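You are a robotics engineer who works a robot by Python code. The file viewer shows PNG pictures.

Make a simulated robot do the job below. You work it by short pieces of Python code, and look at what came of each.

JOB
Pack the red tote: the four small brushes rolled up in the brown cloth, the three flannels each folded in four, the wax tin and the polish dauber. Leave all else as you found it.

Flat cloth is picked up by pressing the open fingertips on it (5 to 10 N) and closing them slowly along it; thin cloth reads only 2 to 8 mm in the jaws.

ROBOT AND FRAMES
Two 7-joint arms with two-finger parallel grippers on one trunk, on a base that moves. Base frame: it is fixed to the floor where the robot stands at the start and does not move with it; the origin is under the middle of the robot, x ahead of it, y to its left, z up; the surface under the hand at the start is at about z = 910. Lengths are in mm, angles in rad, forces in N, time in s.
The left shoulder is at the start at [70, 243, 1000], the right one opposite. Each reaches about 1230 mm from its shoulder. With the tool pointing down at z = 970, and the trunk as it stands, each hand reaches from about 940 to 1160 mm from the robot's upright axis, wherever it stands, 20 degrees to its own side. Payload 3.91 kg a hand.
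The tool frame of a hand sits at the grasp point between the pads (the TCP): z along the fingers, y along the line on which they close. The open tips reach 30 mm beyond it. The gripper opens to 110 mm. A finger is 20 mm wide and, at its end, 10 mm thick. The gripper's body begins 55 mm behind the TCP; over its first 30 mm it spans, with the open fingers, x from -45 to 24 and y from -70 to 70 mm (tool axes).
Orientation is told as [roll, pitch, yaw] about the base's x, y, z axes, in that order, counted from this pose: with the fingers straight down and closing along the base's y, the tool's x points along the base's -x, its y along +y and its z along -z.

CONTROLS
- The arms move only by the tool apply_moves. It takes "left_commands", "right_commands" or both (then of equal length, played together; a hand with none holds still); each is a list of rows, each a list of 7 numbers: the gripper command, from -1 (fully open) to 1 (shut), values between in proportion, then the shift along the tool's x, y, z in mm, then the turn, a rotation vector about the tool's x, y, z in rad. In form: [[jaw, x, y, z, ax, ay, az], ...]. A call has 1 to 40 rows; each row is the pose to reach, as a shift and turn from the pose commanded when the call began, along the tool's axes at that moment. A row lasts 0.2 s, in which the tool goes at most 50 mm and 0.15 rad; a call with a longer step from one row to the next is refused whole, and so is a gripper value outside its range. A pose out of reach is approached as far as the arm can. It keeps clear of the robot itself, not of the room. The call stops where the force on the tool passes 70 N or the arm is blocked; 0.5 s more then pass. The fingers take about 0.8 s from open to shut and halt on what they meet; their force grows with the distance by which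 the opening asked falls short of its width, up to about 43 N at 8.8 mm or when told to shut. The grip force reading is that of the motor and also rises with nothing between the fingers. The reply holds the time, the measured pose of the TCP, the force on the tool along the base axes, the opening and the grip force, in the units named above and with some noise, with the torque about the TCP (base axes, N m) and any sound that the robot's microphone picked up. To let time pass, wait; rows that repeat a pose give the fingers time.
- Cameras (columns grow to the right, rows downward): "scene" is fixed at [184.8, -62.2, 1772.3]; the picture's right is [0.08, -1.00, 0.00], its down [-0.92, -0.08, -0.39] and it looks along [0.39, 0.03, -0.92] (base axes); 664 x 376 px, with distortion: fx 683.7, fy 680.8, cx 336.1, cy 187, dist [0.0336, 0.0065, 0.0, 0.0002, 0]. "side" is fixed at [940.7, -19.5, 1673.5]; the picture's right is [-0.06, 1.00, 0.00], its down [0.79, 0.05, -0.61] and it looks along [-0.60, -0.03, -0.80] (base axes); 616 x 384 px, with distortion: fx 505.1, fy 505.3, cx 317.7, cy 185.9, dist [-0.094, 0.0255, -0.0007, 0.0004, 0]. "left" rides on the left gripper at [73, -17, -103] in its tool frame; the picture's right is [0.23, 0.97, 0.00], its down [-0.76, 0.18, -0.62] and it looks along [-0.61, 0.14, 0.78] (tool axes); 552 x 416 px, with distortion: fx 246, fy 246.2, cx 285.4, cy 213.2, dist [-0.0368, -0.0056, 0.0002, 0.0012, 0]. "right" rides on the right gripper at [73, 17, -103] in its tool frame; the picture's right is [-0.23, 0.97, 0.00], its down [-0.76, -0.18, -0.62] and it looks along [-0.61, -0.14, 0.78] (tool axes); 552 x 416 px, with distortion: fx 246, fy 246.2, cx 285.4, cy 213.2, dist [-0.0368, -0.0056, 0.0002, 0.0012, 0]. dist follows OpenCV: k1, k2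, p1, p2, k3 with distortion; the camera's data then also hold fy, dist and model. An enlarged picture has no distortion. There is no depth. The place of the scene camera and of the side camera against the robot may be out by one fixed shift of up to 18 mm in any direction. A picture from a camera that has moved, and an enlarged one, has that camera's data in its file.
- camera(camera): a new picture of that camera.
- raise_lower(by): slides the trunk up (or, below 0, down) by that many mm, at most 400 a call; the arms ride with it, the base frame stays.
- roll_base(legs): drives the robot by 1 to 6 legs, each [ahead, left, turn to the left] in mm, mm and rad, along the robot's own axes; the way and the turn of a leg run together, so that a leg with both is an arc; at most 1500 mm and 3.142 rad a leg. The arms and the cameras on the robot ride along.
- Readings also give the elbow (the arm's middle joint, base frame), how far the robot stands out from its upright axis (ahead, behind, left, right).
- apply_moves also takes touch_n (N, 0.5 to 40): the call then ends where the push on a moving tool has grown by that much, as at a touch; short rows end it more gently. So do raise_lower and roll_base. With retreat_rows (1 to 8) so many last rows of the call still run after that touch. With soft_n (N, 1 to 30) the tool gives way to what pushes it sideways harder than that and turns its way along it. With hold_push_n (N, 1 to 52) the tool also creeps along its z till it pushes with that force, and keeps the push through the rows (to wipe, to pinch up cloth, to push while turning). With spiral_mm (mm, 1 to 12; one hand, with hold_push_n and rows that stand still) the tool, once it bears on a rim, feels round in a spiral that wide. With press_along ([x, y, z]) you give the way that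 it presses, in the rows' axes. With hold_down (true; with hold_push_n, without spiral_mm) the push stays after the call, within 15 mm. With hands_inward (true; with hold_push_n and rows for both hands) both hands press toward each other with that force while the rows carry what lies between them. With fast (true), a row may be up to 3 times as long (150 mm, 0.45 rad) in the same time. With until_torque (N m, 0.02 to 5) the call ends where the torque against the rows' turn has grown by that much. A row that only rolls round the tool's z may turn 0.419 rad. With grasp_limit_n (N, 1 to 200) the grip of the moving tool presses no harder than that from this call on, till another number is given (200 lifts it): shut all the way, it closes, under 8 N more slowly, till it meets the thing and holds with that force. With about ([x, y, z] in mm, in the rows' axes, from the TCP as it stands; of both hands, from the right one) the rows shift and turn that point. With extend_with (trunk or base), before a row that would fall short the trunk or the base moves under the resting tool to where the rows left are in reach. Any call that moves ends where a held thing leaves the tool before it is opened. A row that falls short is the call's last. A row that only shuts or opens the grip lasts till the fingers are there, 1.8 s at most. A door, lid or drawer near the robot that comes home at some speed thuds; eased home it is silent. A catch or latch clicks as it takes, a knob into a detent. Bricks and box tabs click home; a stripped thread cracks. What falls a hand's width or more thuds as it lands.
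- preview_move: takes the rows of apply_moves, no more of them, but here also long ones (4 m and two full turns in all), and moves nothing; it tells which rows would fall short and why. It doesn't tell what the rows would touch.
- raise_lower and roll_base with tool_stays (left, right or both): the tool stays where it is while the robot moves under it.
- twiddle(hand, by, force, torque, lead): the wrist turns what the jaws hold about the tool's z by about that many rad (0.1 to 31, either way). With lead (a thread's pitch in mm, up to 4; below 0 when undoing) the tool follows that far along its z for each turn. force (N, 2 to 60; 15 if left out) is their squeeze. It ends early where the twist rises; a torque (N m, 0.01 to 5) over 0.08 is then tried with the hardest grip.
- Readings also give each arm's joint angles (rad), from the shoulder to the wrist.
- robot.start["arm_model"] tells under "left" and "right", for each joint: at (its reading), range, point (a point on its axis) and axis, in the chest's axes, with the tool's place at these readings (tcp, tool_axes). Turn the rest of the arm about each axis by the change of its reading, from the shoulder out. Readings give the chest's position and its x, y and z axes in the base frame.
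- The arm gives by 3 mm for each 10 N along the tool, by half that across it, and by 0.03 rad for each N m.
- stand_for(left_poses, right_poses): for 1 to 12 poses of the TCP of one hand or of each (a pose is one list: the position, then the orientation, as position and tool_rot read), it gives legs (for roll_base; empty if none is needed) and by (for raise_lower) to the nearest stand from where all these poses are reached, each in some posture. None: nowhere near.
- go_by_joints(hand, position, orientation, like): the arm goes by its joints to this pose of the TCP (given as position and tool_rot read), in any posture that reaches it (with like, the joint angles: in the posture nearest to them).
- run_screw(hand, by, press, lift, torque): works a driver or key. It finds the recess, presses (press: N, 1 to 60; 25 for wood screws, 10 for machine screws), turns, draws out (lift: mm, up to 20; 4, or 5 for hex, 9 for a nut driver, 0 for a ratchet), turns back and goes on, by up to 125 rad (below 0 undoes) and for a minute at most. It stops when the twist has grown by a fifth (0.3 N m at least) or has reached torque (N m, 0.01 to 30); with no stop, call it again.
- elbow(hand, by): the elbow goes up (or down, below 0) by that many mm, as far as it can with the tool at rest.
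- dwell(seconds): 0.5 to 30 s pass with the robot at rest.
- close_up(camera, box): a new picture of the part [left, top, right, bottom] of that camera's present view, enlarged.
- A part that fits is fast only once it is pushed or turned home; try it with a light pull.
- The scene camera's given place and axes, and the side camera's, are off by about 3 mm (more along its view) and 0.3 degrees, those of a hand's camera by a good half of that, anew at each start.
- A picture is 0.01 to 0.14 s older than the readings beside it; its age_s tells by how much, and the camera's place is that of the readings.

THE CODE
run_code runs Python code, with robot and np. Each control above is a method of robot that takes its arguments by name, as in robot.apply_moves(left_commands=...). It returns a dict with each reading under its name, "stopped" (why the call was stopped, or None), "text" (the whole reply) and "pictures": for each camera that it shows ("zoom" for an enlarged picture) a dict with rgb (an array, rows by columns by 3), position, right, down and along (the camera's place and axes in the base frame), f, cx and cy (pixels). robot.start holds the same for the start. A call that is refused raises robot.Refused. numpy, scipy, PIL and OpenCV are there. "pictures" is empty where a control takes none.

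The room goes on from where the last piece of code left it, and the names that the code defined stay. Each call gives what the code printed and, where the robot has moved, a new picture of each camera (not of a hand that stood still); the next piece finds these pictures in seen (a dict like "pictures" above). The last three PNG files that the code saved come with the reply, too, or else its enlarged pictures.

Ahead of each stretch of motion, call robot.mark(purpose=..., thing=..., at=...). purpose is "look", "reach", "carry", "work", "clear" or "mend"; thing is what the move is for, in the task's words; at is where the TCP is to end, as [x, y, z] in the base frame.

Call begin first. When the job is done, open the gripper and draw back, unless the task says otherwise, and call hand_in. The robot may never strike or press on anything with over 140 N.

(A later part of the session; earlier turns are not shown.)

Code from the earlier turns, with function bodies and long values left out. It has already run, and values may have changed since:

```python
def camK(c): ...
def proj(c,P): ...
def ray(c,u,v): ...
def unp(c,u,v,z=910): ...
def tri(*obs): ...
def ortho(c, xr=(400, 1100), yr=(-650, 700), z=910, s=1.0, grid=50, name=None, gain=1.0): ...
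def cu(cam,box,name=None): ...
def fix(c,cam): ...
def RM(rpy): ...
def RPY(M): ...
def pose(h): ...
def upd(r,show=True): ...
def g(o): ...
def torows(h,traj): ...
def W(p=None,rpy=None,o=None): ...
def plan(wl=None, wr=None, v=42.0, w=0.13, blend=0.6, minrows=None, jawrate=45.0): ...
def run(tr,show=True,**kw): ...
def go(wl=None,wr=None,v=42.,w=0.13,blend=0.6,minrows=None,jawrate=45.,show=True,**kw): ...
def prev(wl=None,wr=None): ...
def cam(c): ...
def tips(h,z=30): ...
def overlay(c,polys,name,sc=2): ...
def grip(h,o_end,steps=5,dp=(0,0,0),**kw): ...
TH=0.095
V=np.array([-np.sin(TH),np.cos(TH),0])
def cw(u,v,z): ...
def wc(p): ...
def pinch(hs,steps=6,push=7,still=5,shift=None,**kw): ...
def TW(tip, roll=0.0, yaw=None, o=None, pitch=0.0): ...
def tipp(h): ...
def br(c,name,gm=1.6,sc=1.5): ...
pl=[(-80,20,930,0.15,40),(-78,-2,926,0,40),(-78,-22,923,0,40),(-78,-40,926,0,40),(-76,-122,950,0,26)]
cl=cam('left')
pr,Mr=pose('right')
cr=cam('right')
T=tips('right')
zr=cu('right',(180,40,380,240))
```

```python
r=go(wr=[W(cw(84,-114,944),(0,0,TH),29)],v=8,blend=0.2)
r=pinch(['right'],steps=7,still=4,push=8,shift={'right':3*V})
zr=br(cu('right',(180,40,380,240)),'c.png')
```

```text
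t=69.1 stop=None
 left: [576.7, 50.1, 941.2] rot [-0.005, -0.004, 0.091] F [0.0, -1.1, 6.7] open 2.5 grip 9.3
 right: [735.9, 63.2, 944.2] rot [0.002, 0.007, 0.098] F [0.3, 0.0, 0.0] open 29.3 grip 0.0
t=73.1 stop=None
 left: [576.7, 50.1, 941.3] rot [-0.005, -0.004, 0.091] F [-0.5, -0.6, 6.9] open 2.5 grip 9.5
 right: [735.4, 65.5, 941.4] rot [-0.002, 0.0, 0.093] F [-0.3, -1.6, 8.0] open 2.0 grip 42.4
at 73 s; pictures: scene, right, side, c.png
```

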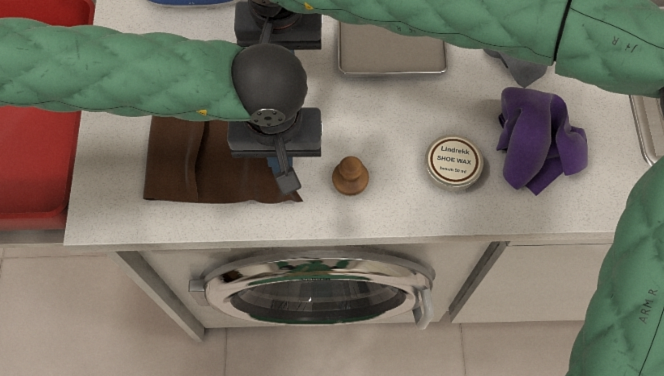

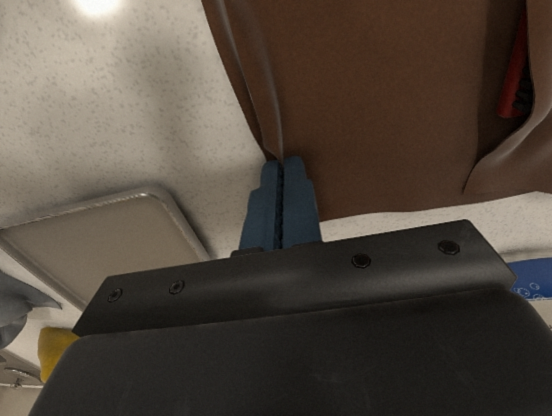

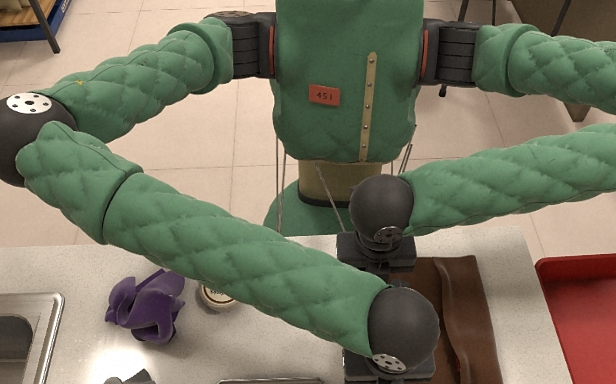

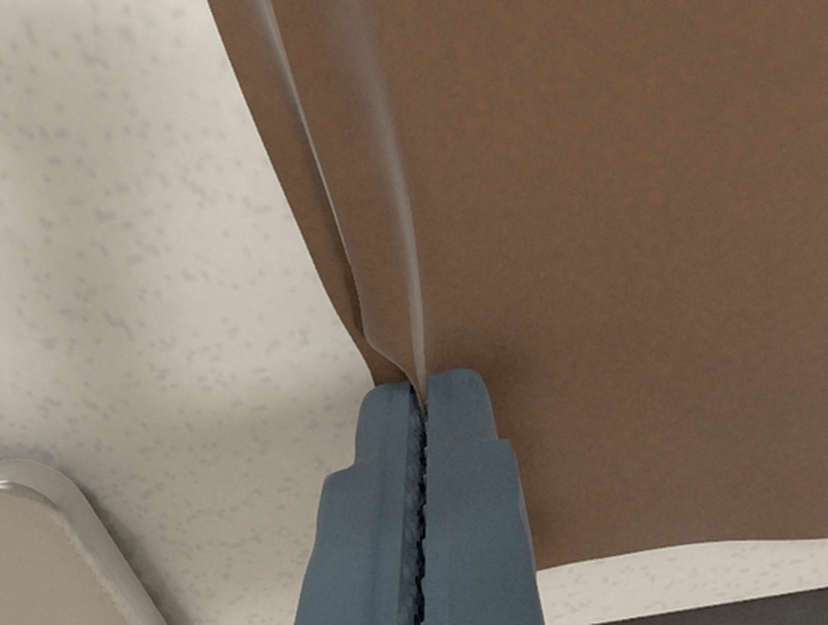

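```python
pl=[(-104,935,-0.05),(-78,972,-0.15),(-30,1002,-0.27),(22,1005,-0.38),(68,982,-0.48),(96,948,-0.56),(106,926,-0.6)]
pr=[(-103,935,-0.05),(-77,970,-0.15),(-30,999,-0.27),(20,1002,-0.38),(65,980,-0.48),(91,948,-0.56),(99,927,-0.6)]
wl=[TW(cw(-77,v,z),a) for v,z,a in pl]; wr=[TW(cw(83,v,z),a) for v,z,a in pr]
q=robot.preview_move(left_commands=torows('left',[(a[0],a[1],0) for a in wl]),right_commands=torows('right',[(a[0],a[1],0) for a in wr]));print(q['text'])
if 'every row is in reach' in q['text']:
    robot.mark(purpose='work',thing='roll the brown cloth: wind the long end round the brushes',at=list(wl[-1][0]))
    r=go(wl,wr,v=[18,24,26,26,24,18,12],w=0.09,blend=0.5)
    a=br(cu('left',(100,30,400,260)),'a.png'); b=br(cu('scene',(70,20,270,230)),'b.png'); c=br(cu('right',(100,0,400,240)),'c.png')
```

```text
every row is in reach
t=76.9 stop=None
 left: [552.6, 285.0, 948.9] rot [-0.593, 0.003, 0.094] F [0.0, -0.1, 0.5] open 2.4 grip 9.5
 right: [711.9, 292.8, 948.9] rot [-0.592, 0.009, 0.098] F [0.2, 2.0, -0.5] open 2.0 grip 43.4
at 77 s; pictures: scene, right, left, side, a.png, b.png, c.png
```

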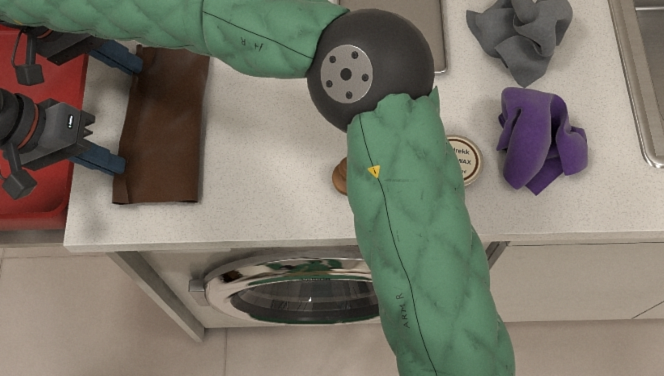

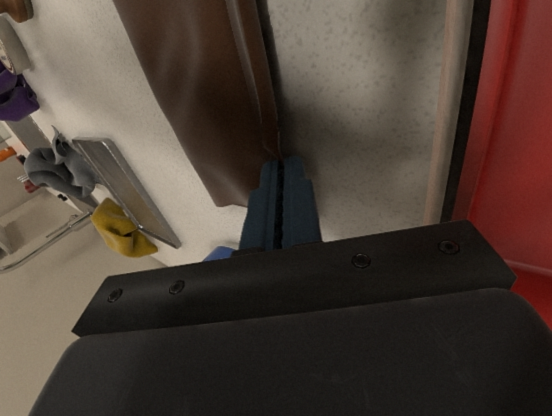

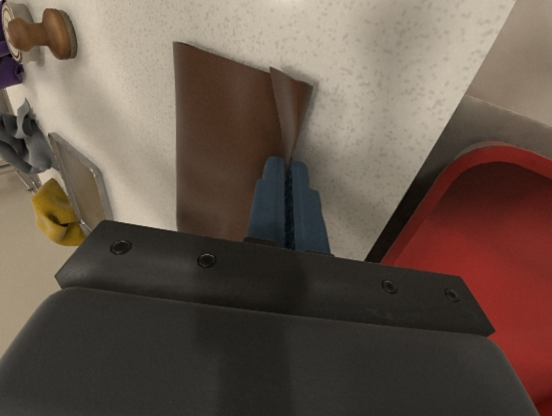

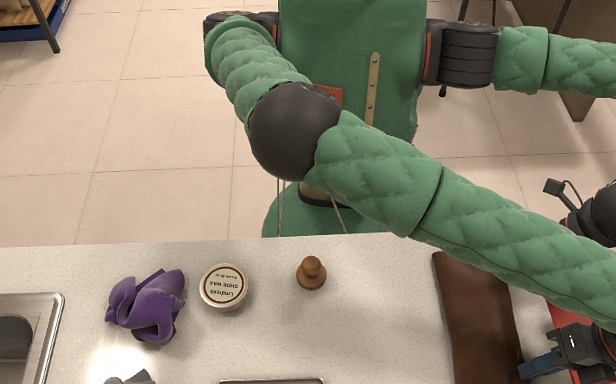

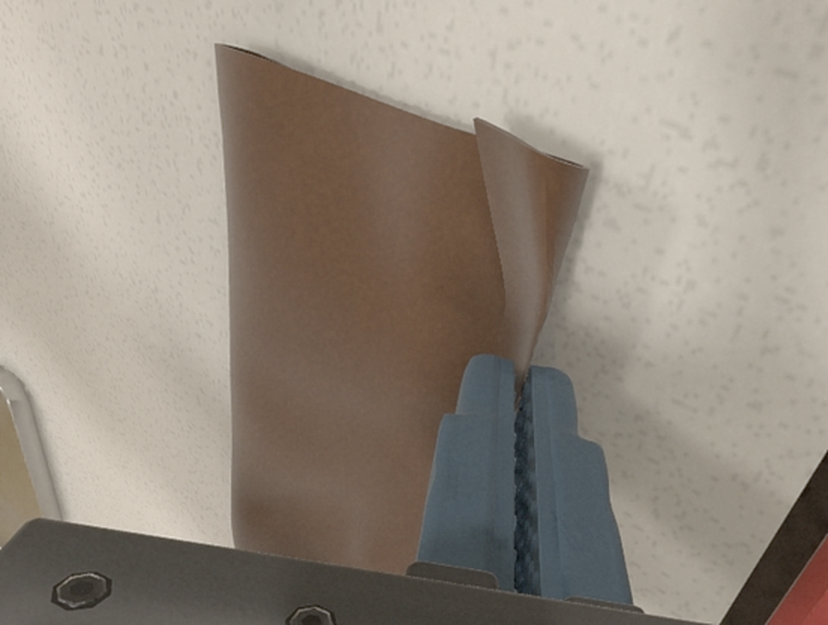

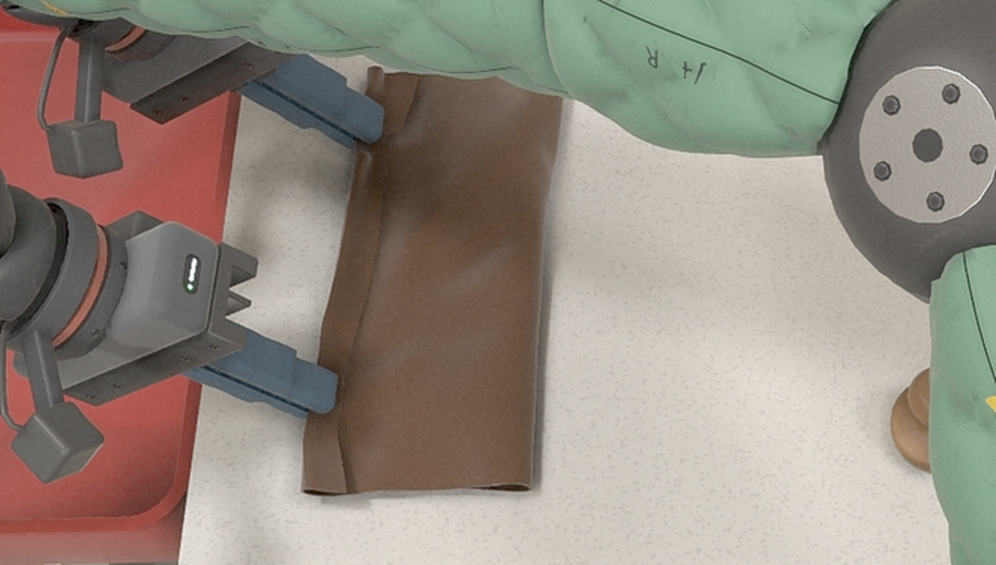

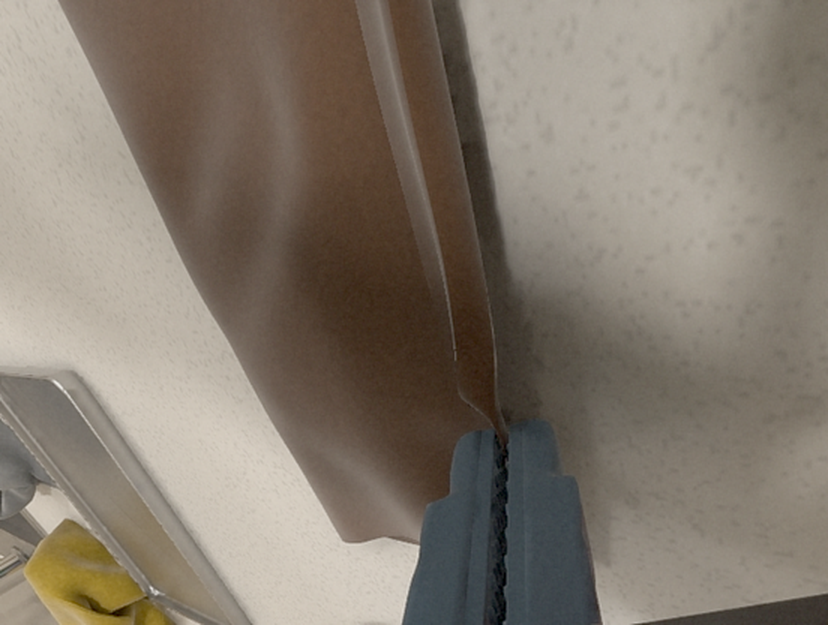

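```python
bf=fix(b,'scene')
for p in [(530,487),(541,330),(549,190),(562,100),(305,492)]:
    print(p,wc(unp(bf,p[0]/1.5,p[1]/1.5,917)))
for p in [(217,45),(232,300),(234,545)]: print('L',wc(unp(a,p[0]/1.5,p[1]/1.5,917)))
for p in [(62,0),(200,290),(342,540)]: print('R',wc(unp(c,p[0]/1.5,p[1]/1.5,920)))
print(wc(tipp('left')),wc(tipp('right')))
```

```text
(530, 487) [-1.26e+02 -6.00e-01  9.17e+02]
(541, 330) [-3.78e+01 -5.00e-01  9.17e+02]
(549, 190) [4.66e+01 6.00e-01 9.17e+02]
(562, 100) [104.  -3. 917.]
(305, 492) [-127.2  112.1  917. ]
L [-121.9   -6.4  917. ]
L [-52.9  -5.  917. ]
L [ 61.6 -11.  917. ]
R [-30.5  -5.3 920. ]
R [ 36.  -10.4 920. ]
R [ 1.327e+02 -9.000e-01  9.200e+02]
[-77.1 107.1 924. ] [ 82.1  99.8 924. ]
at 77 s; pictures: none, as the robot has not moved
```

```python
r=go([TW(cw(-77,127,923),-0.6)],[TW(cw(83,119,924),-0.6)],v=6,blend=0.4)
b=br(cu('scene',(70,20,270,230)),'b.png');a=br(cu('left',(100,30,400,260)),'a.png'); c=br(cu('right',(100,0,400,240)),'c.png')
```

```text
t=78.2 stop=None
 left: [550.8, 304.6, 948.0] rot [-0.602, -0.005, 0.094] F [0.4, -0.3, 0.5] open 2.4 grip 9.8
 right: [710.7, 311.7, 949.1] rot [-0.599, 0.0, 0.096] F [0.0, 1.7, -0.5] open 2.0 grip 42.6
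at 79 s; pictures: scene, right, left, side, b.png, a.png, c.png
```

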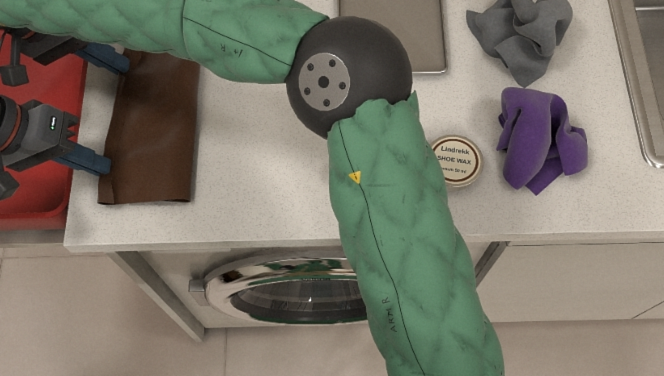

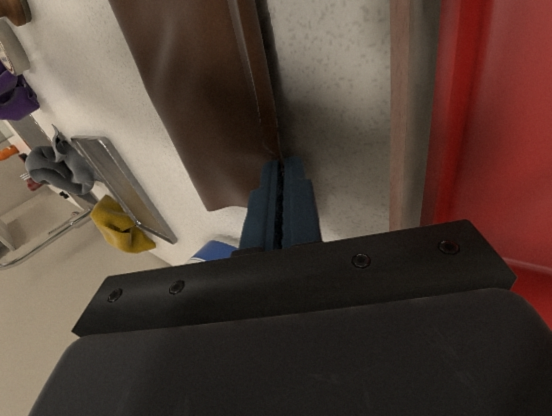

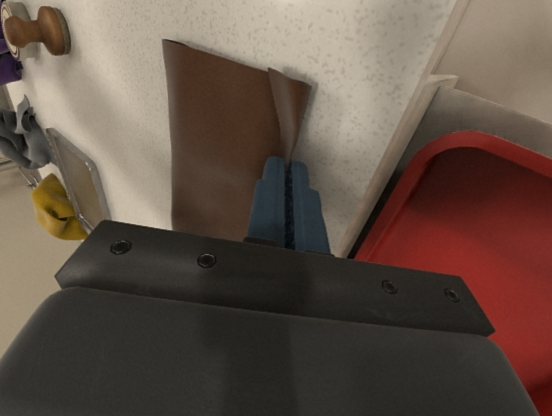

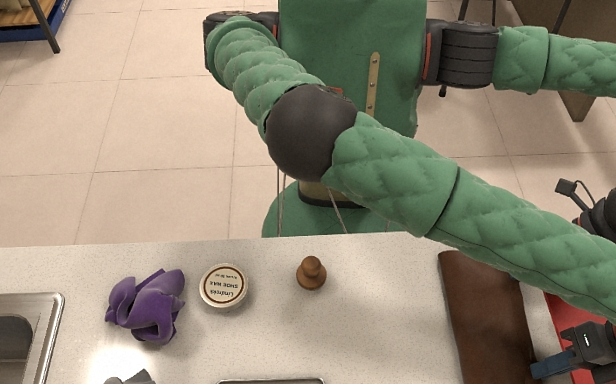

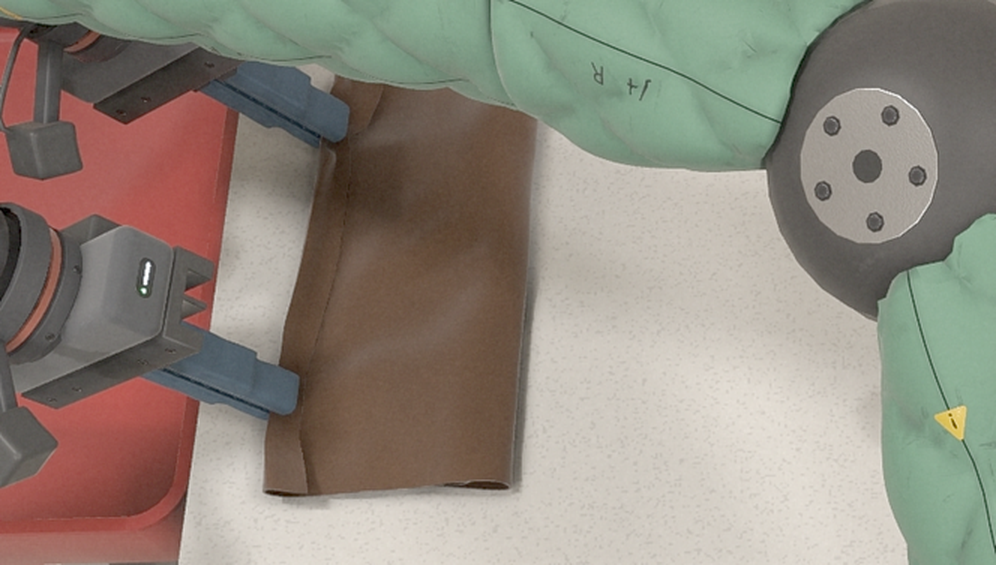

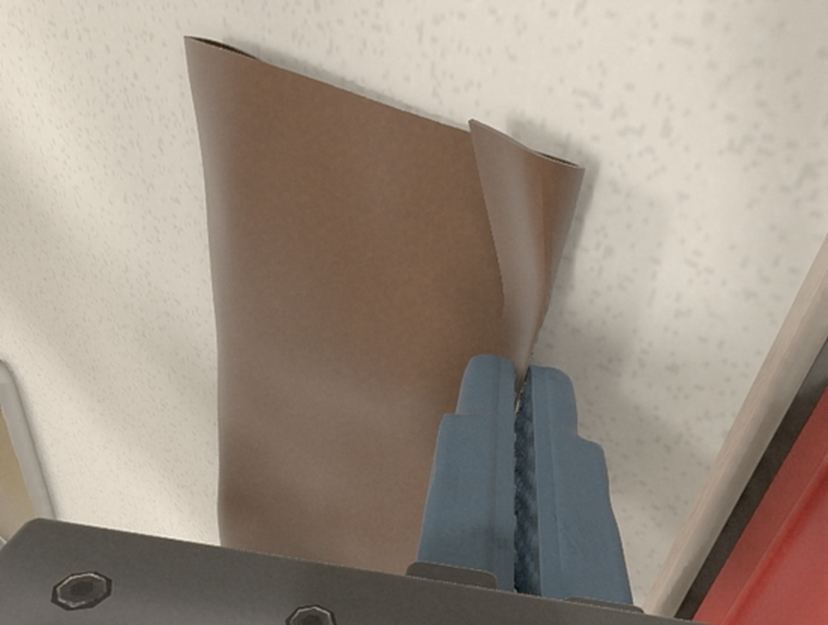

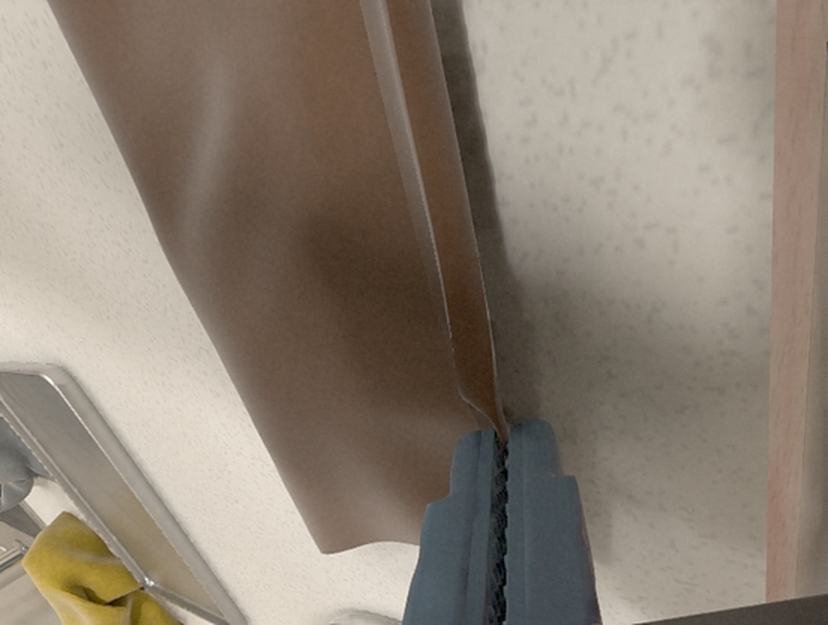

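```python
robot.mark(purpose='work',thing='roll the brown cloth: stroke the end flat',at=list(cw(-77,178,946)))
pl=[(-77,126,928,-0.3,40),(-77,140,920,0,40),(-77,178,916,0,40),(-77,182,935,0,40)]
pr=[(83,118,929,-0.3,40),(83,134,921,0,40),(83,176,916,0,40),(83,180,935,0,40)]
r=go([TW(cw(u,v,z),a,o=o) for u,v,z,a,o in pl],[TW(cw(u,v,z),a,o=o) for u,v,z,a,o in pr],v=[8,10,12,16],w=0.1,blend=0.35,minrows=[4,1,1,1])
robot.mark(purpose='reach',thing='brown cloth roll',at=list(cw(0,42,990)))
r=go([W(cw(-85,180,995)),W(cw(-85,170,1000),o=70),W(cw(-20,75,1000),o=86),W(cw(-2,44,990))],
     [W(cw(85,150,1010)),W(cw(80,-20,1050),o=60),W((735,-170,1075)),W((700,-290,1075),(0,0,TH))],v=45)
cl=cam('left')
ortho(cl,xr=(460,800),yr=(80,400),z=915,s=2.5,grid=20,name='a.png',gain=1.5);
b=br(cu('scene',(50,20,270,230)),'b.png');c=br(cu('side',(400,230,570,384)),'c.png')
```

```text
t=83.5 stop=None
 left: [547.1, 342.0, 965.2] rot [0.0, 0.0, 0.094] F [-0.1, -0.3, 0.2] open 40.6 grip 0.0
 right: [706.2, 355.4, 964.8] rot [-0.005, -0.005, 0.096] F [0.3, 0.0, -0.2] open 40.6 grip 0.0
t=88.2 stop=None
 left: [635.0, 213.1, 989.5] rot [-0.002, 0.002, 0.094] F [-0.2, 0.1, 0.2] open 85.7 grip 0.1
 right: [699.3, -289.6, 1074.0] rot [0.0, -0.004, 0.098] F [0.0, -0.3, -0.1] open 60.5 grip 0.1
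at 88 s; pictures: scene, right, left, side, a.png, b.png, c.png
```

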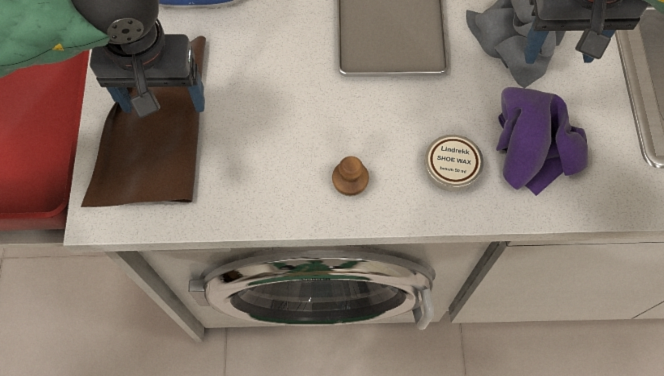

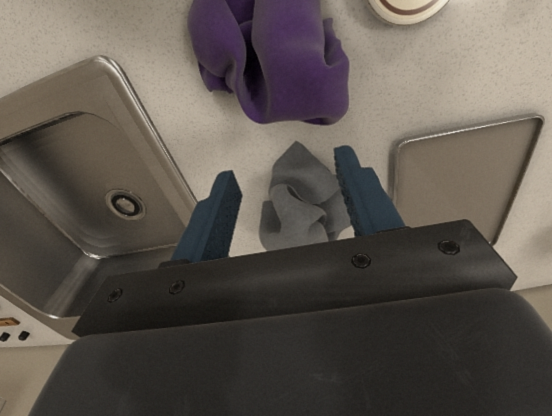

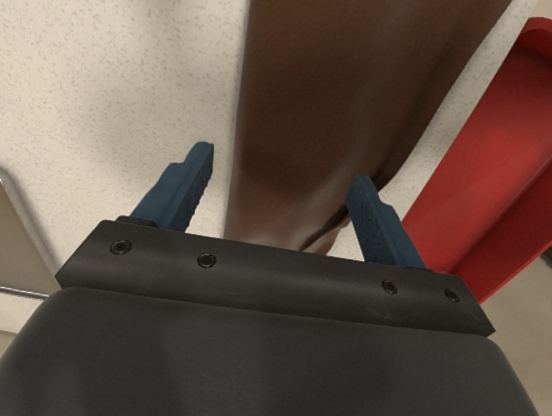

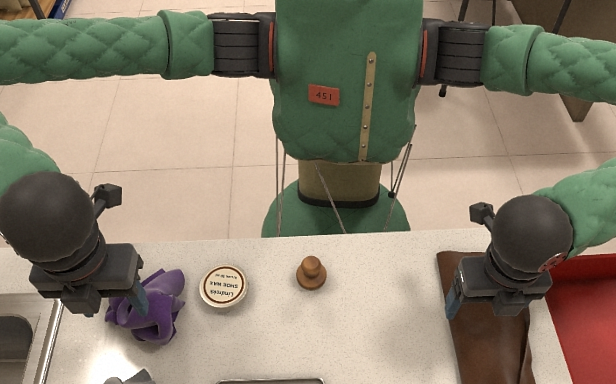

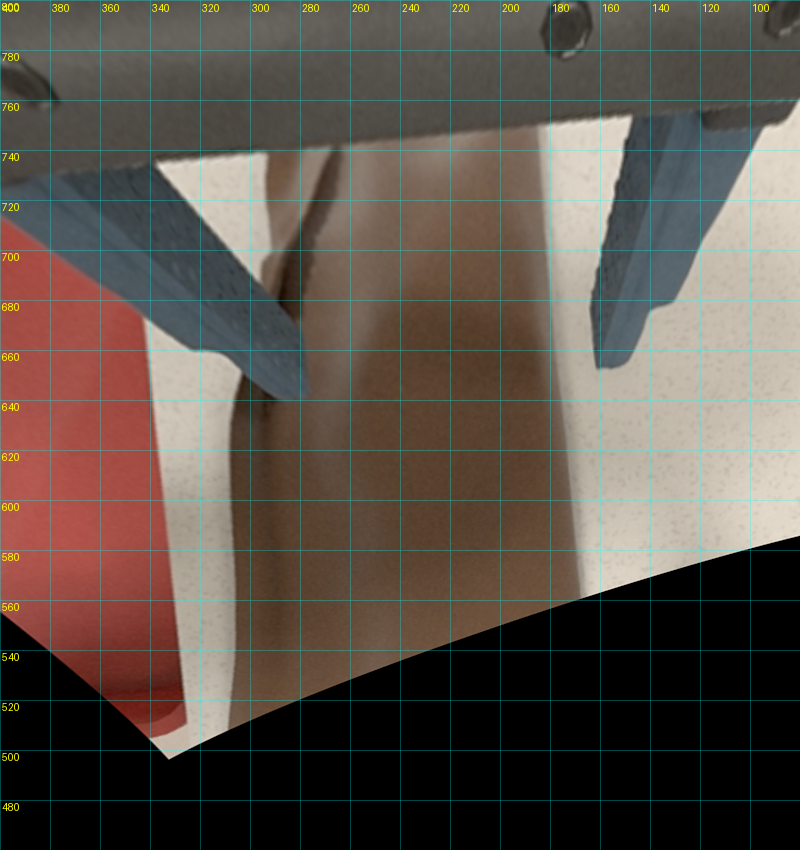

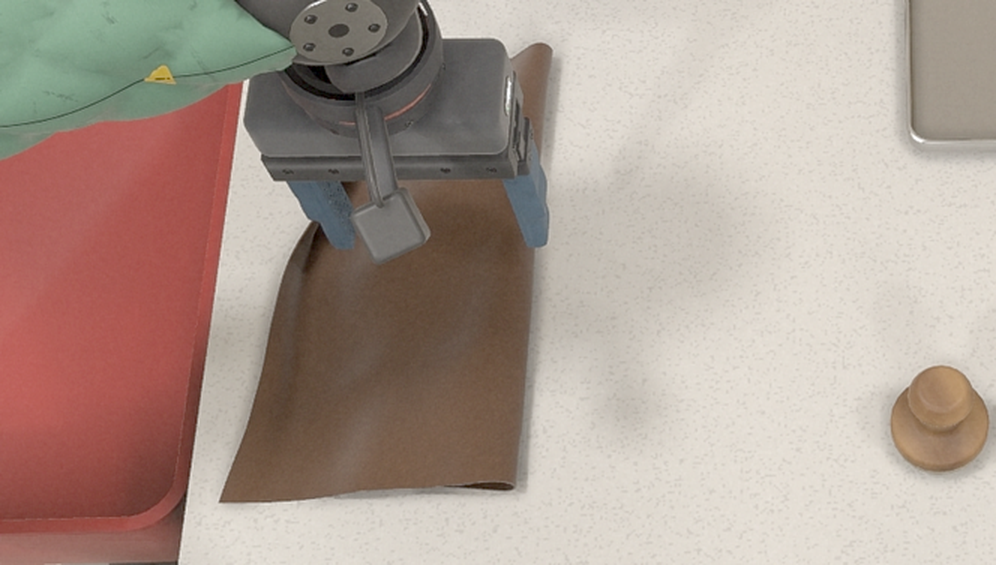

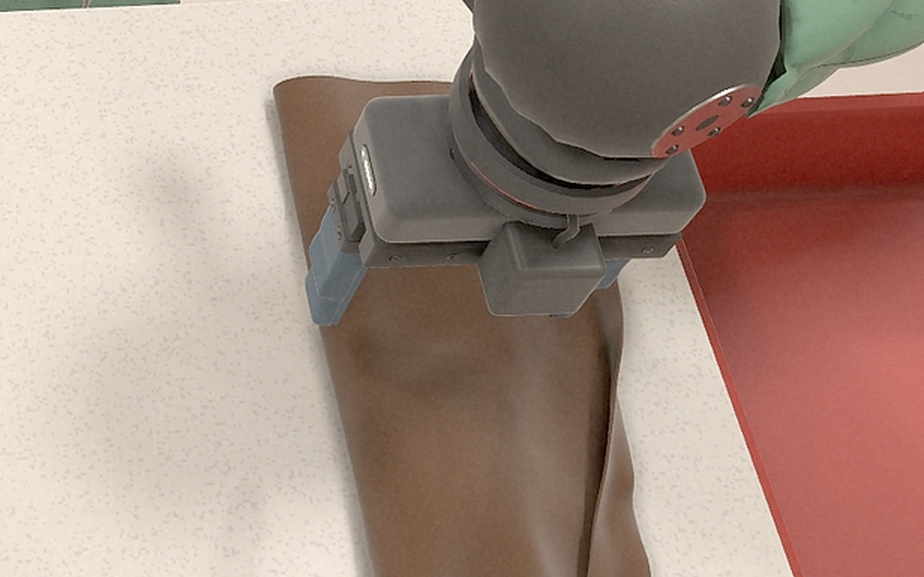

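```python
r=go([W(cw(-2,43,955)),W(cw(-2,43,943.5))],v=[18,6],blend=0.4)
print(r['left_ft_torque'])
zl=br(cu('left',(150,20,450,260)),'a.png')
p,M=pose('left')
r=run({'left':[(p-2*V,M,0)]},grasp_limit_n=18)
zl=br(cu('left',(150,20,450,260)),'b.png');c=br(cu('side',(400,230,570,384)),'c.png')
```

```text
t=89.6 stop=None
 left: [635.3, 211.4, 943.5] rot [-0.002, 0.004, 0.094] F [-0.2, 0.1, 0.2] open 85.7 grip 0.1
 right: [699.4, -289.7, 1073.9] rot [0.0, -0.004, 0.098] F [0.2, -0.3, -0.1] open 60.5 grip 0.1
[-0.01, -0.02, 0.01]
t=91.0 stop=None
 left: [635.4, 209.8, 943.9] rot [0.002, 0.002, 0.094] F [-0.1, 0.1, 0.4] open 61.7 grip 0.1
 right: [699.2, -289.8, 1074.0] rot [0.0, -0.004, 0.098] F [0.1, -0.1, -0.2] open 60.5 grip 0.0
at 92 s; pictures: scene, left, side, a.png, b.png, c.png
```

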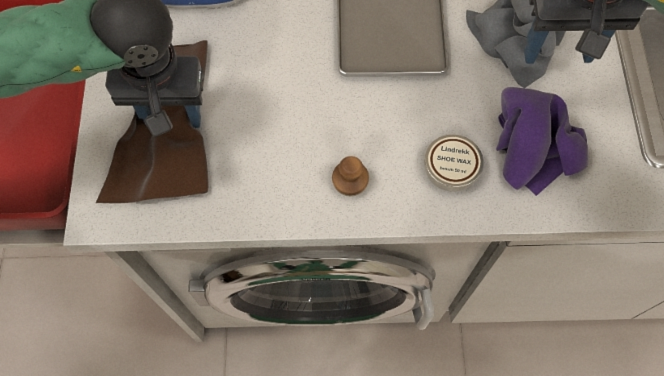

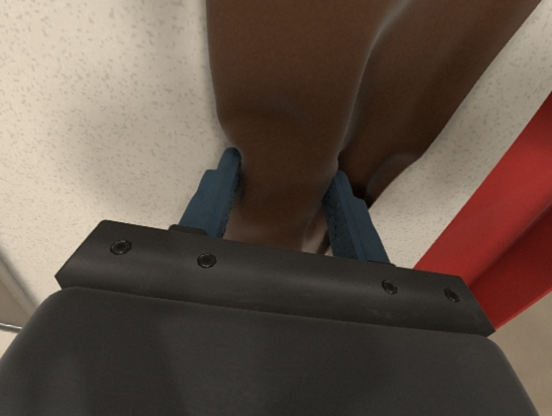

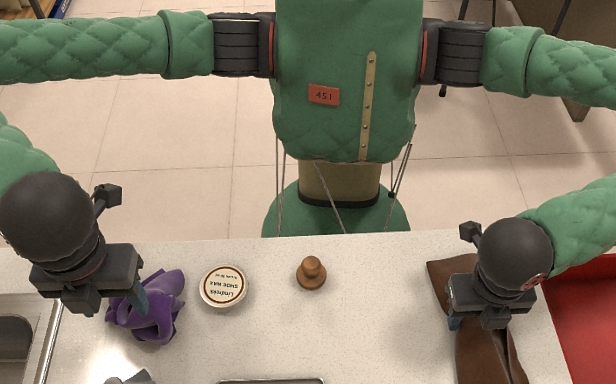

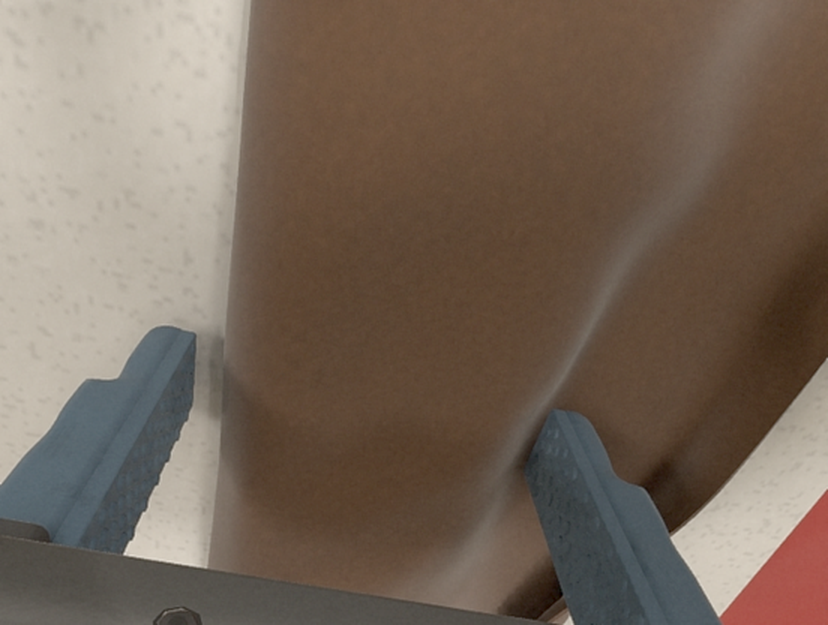

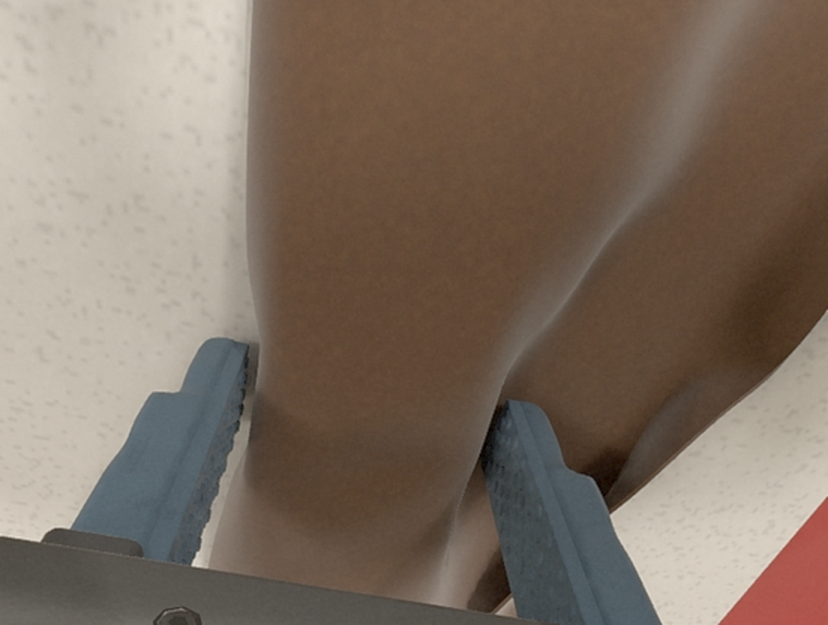

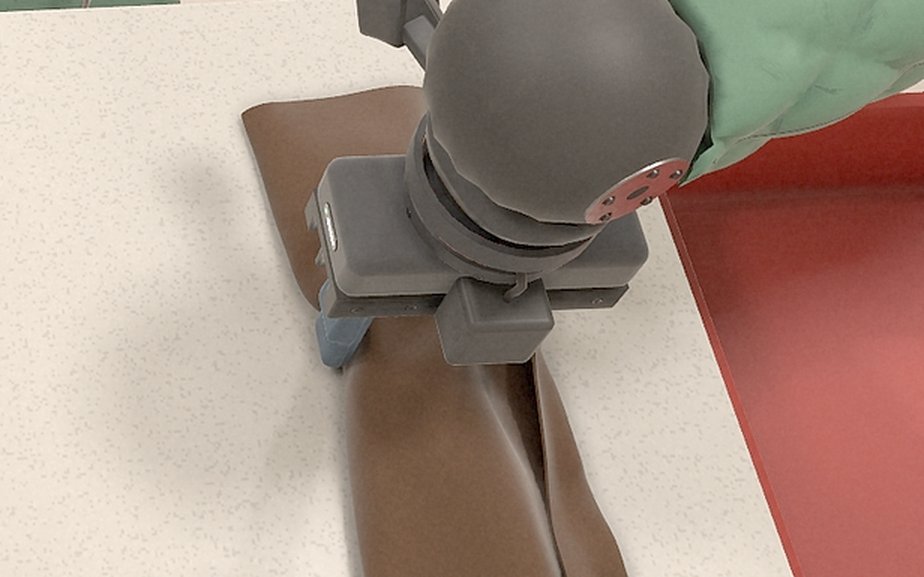

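```python
r=upd(robot.dwell(seconds=0.5))
zl=br(cu('left',(150,0,450,260)),'a.png');b=br(cu('scene',(50,20,270,230)),'b.png');c=br(cu('side',(400,230,570,384)),'c.png')
```

```text
t=95.7 stop=None
 left: [635.7, 209.8, 944.9] rot [0.004, 0.005, 0.094] F [0.3, 0.4, 4.2] open 52.1 grip 20.3
 right: [699.3, -289.7, 1073.9] rot [0.0, -0.004, 0.098] F [0.1, -0.1, -0.1] open 60.5 grip 0.1
at 97 s; pictures: scene, side, a.png, b.png, c.png
```

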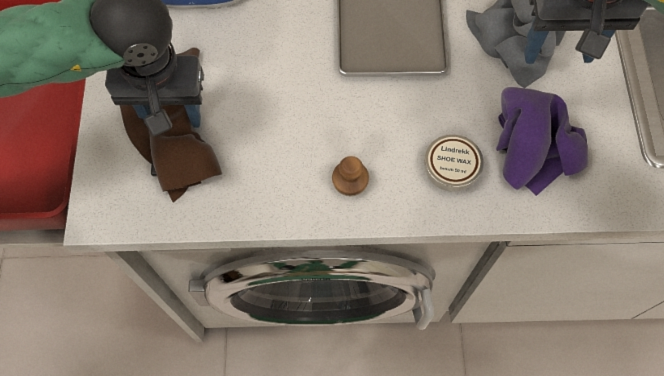

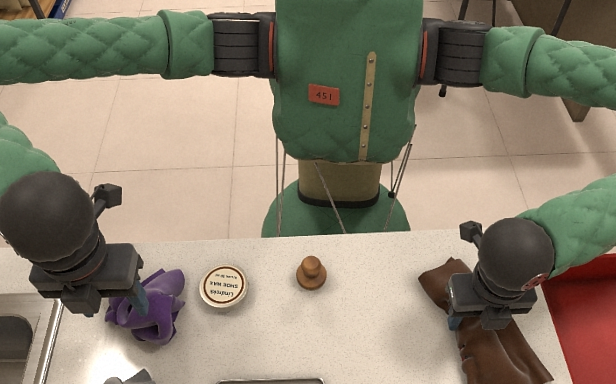

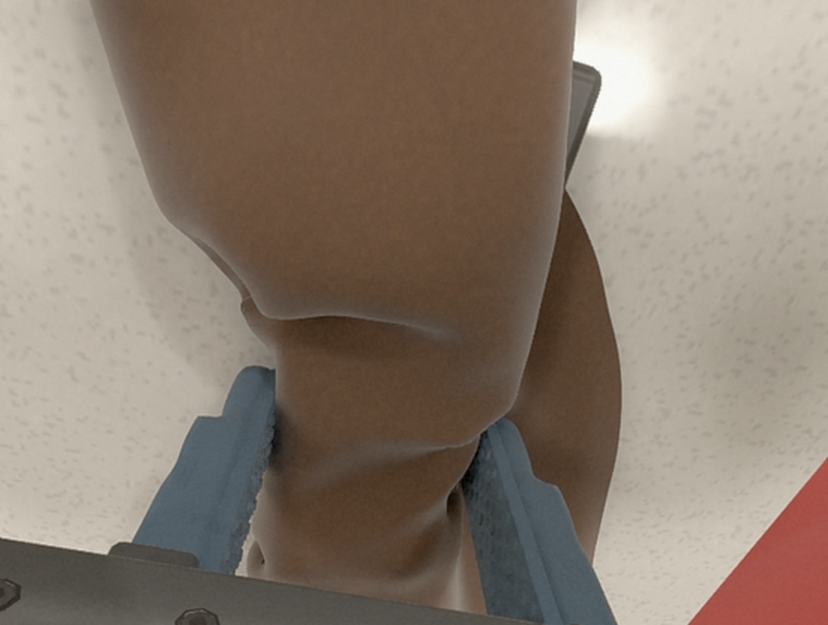

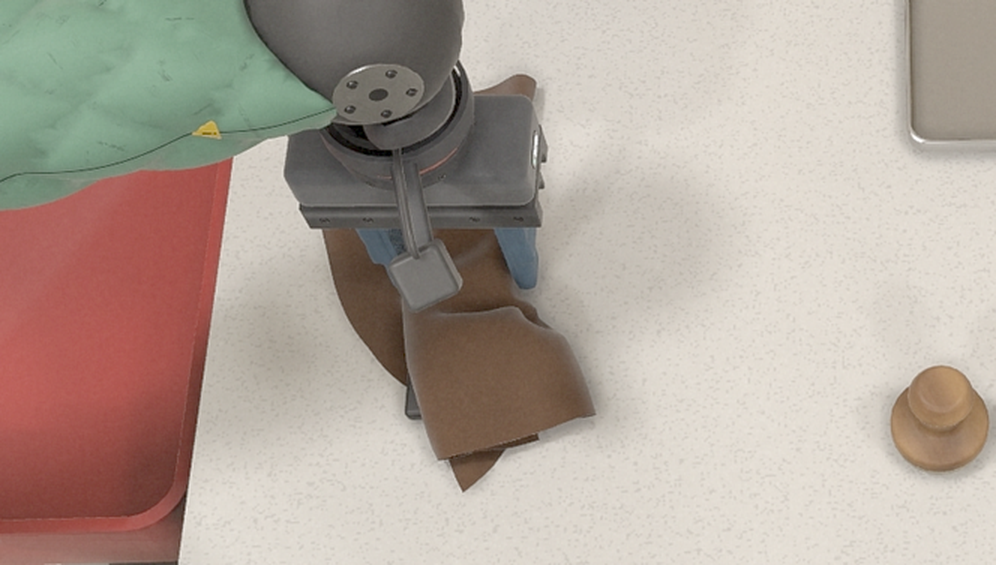

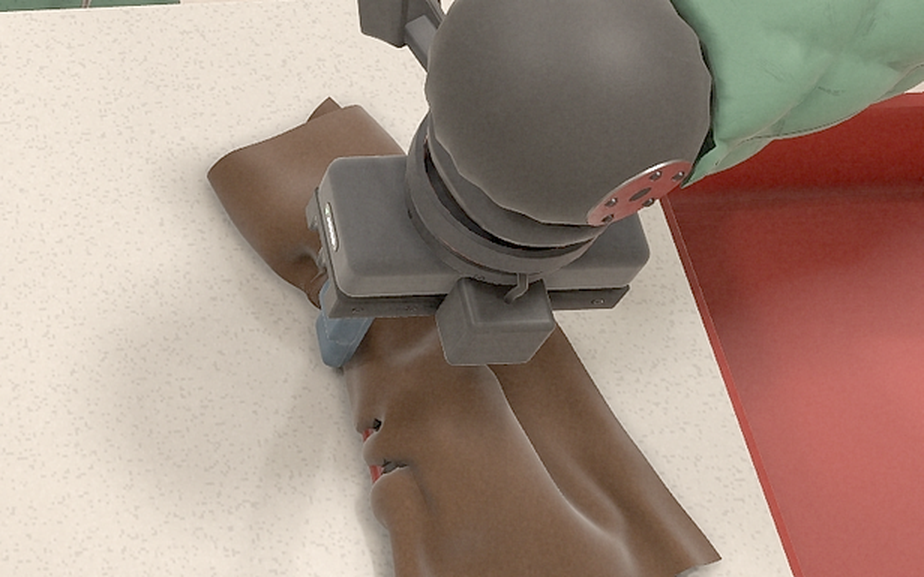

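```python
robot.mark(purpose='mend',thing='brown cloth roll',at=list(cw(-40,42,1030)))
p,M=pose('left')
r=run({'left':[(p+[0,0,1],M,80),(p+[0,0,2],M,80),(p+[0,0,6],M,80),(p+[0,0,20],M,80),(p+[0,0,45],M,80),(p+[-5,0,75],M,80),(p+[-12,0,100],M,80),(p+[-15,0,110],M,80)]},grasp_limit_n=200)
zl=br(cu('left',(150,0,450,260)),'a.png');b=br(cu('scene',(50,20,270,230)),'b.png');c=br(cu('side',(400,230,570,384)),'c.png')
```

```text
t=99.2 stop=None
 left: [619.5, 209.6, 1053.4] rot [0.004, -0.002, 0.094] F [-0.2, 0.1, 0.1] open 80.2 grip 0.0
 right: [699.4, -289.9, 1073.9] rot [0.0, -0.004, 0.098] F [0.1, -0.2, 0.0] open 60.5 grip 0.1
at 99 s; pictures: scene, left, side, a.png, b.png, c.png
```

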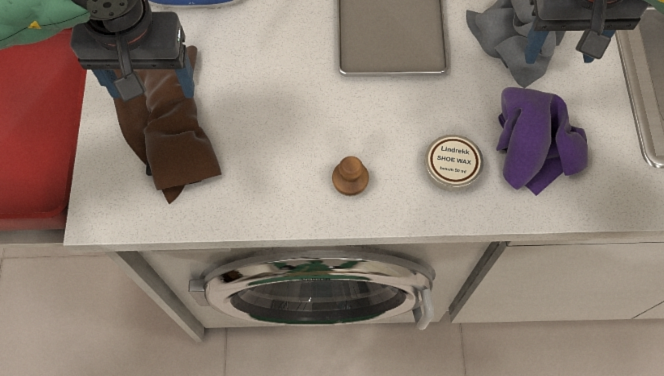

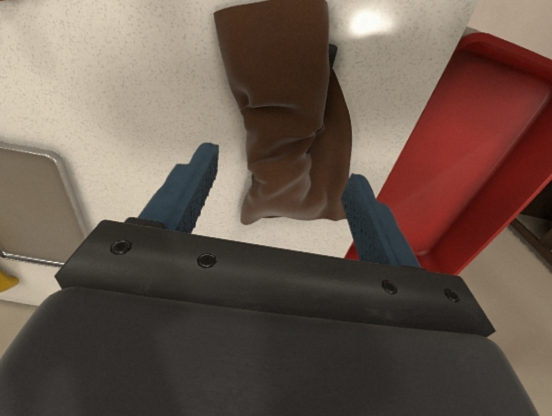

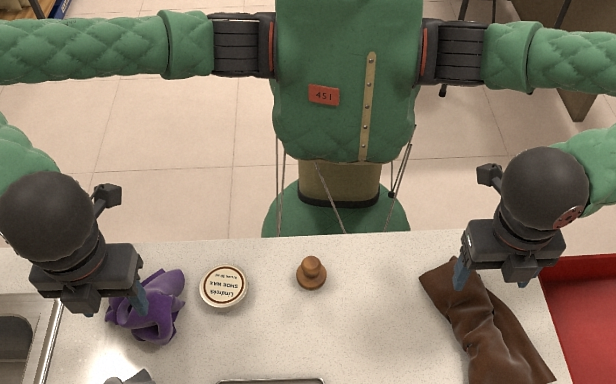

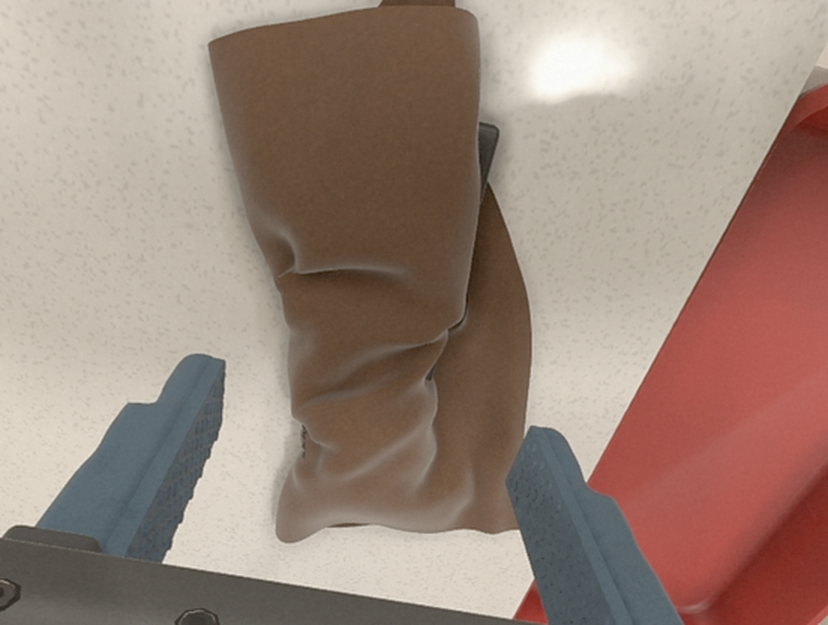

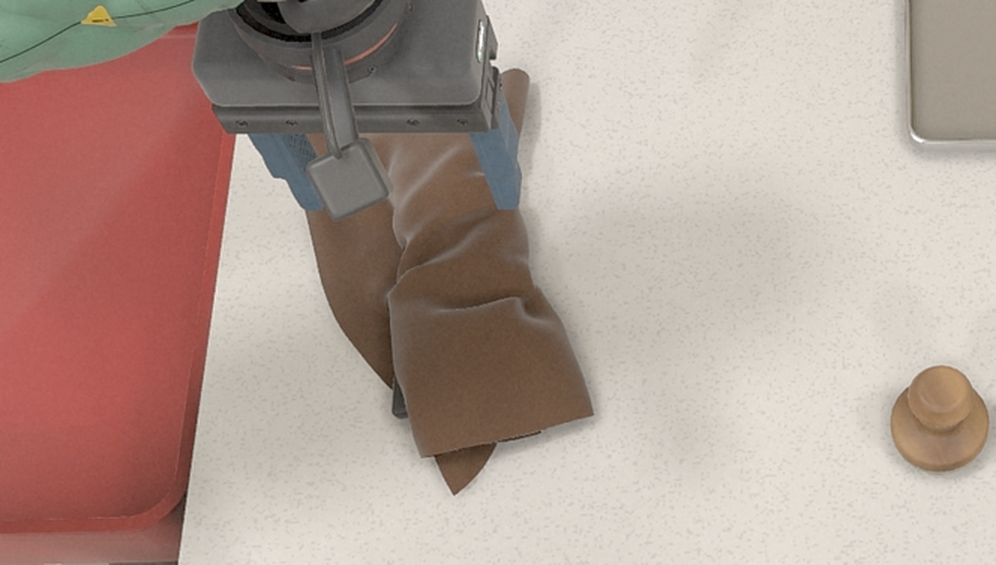

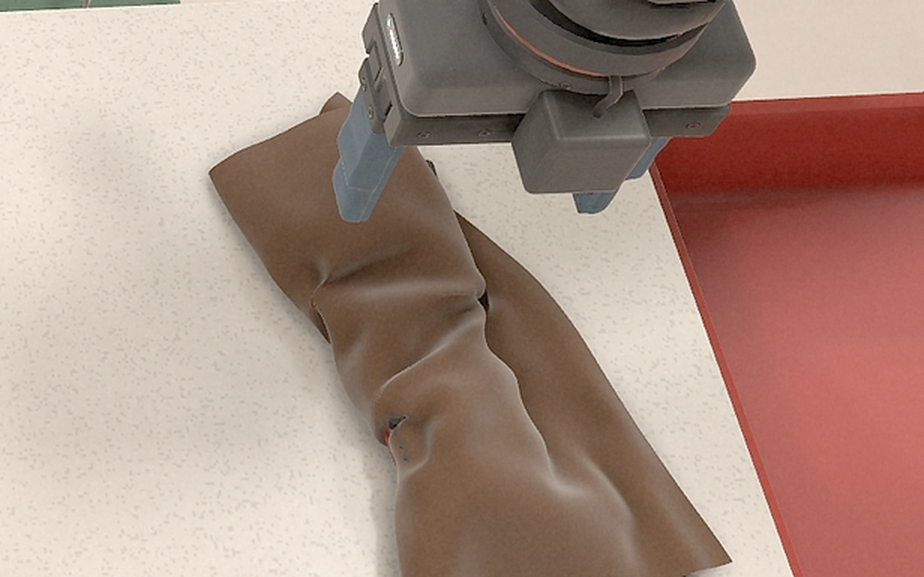

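```python
a=br(cu('scene',(140,150,240,210)),'a.png',1.8);b=br(cu('left',(280,20,380,150)),'b.png',1.8);c=br(cu('left',(220,130,360,240)),'c.png',1.8)
```

```text
at 99 s; pictures: a.png, b.png, c.png
```

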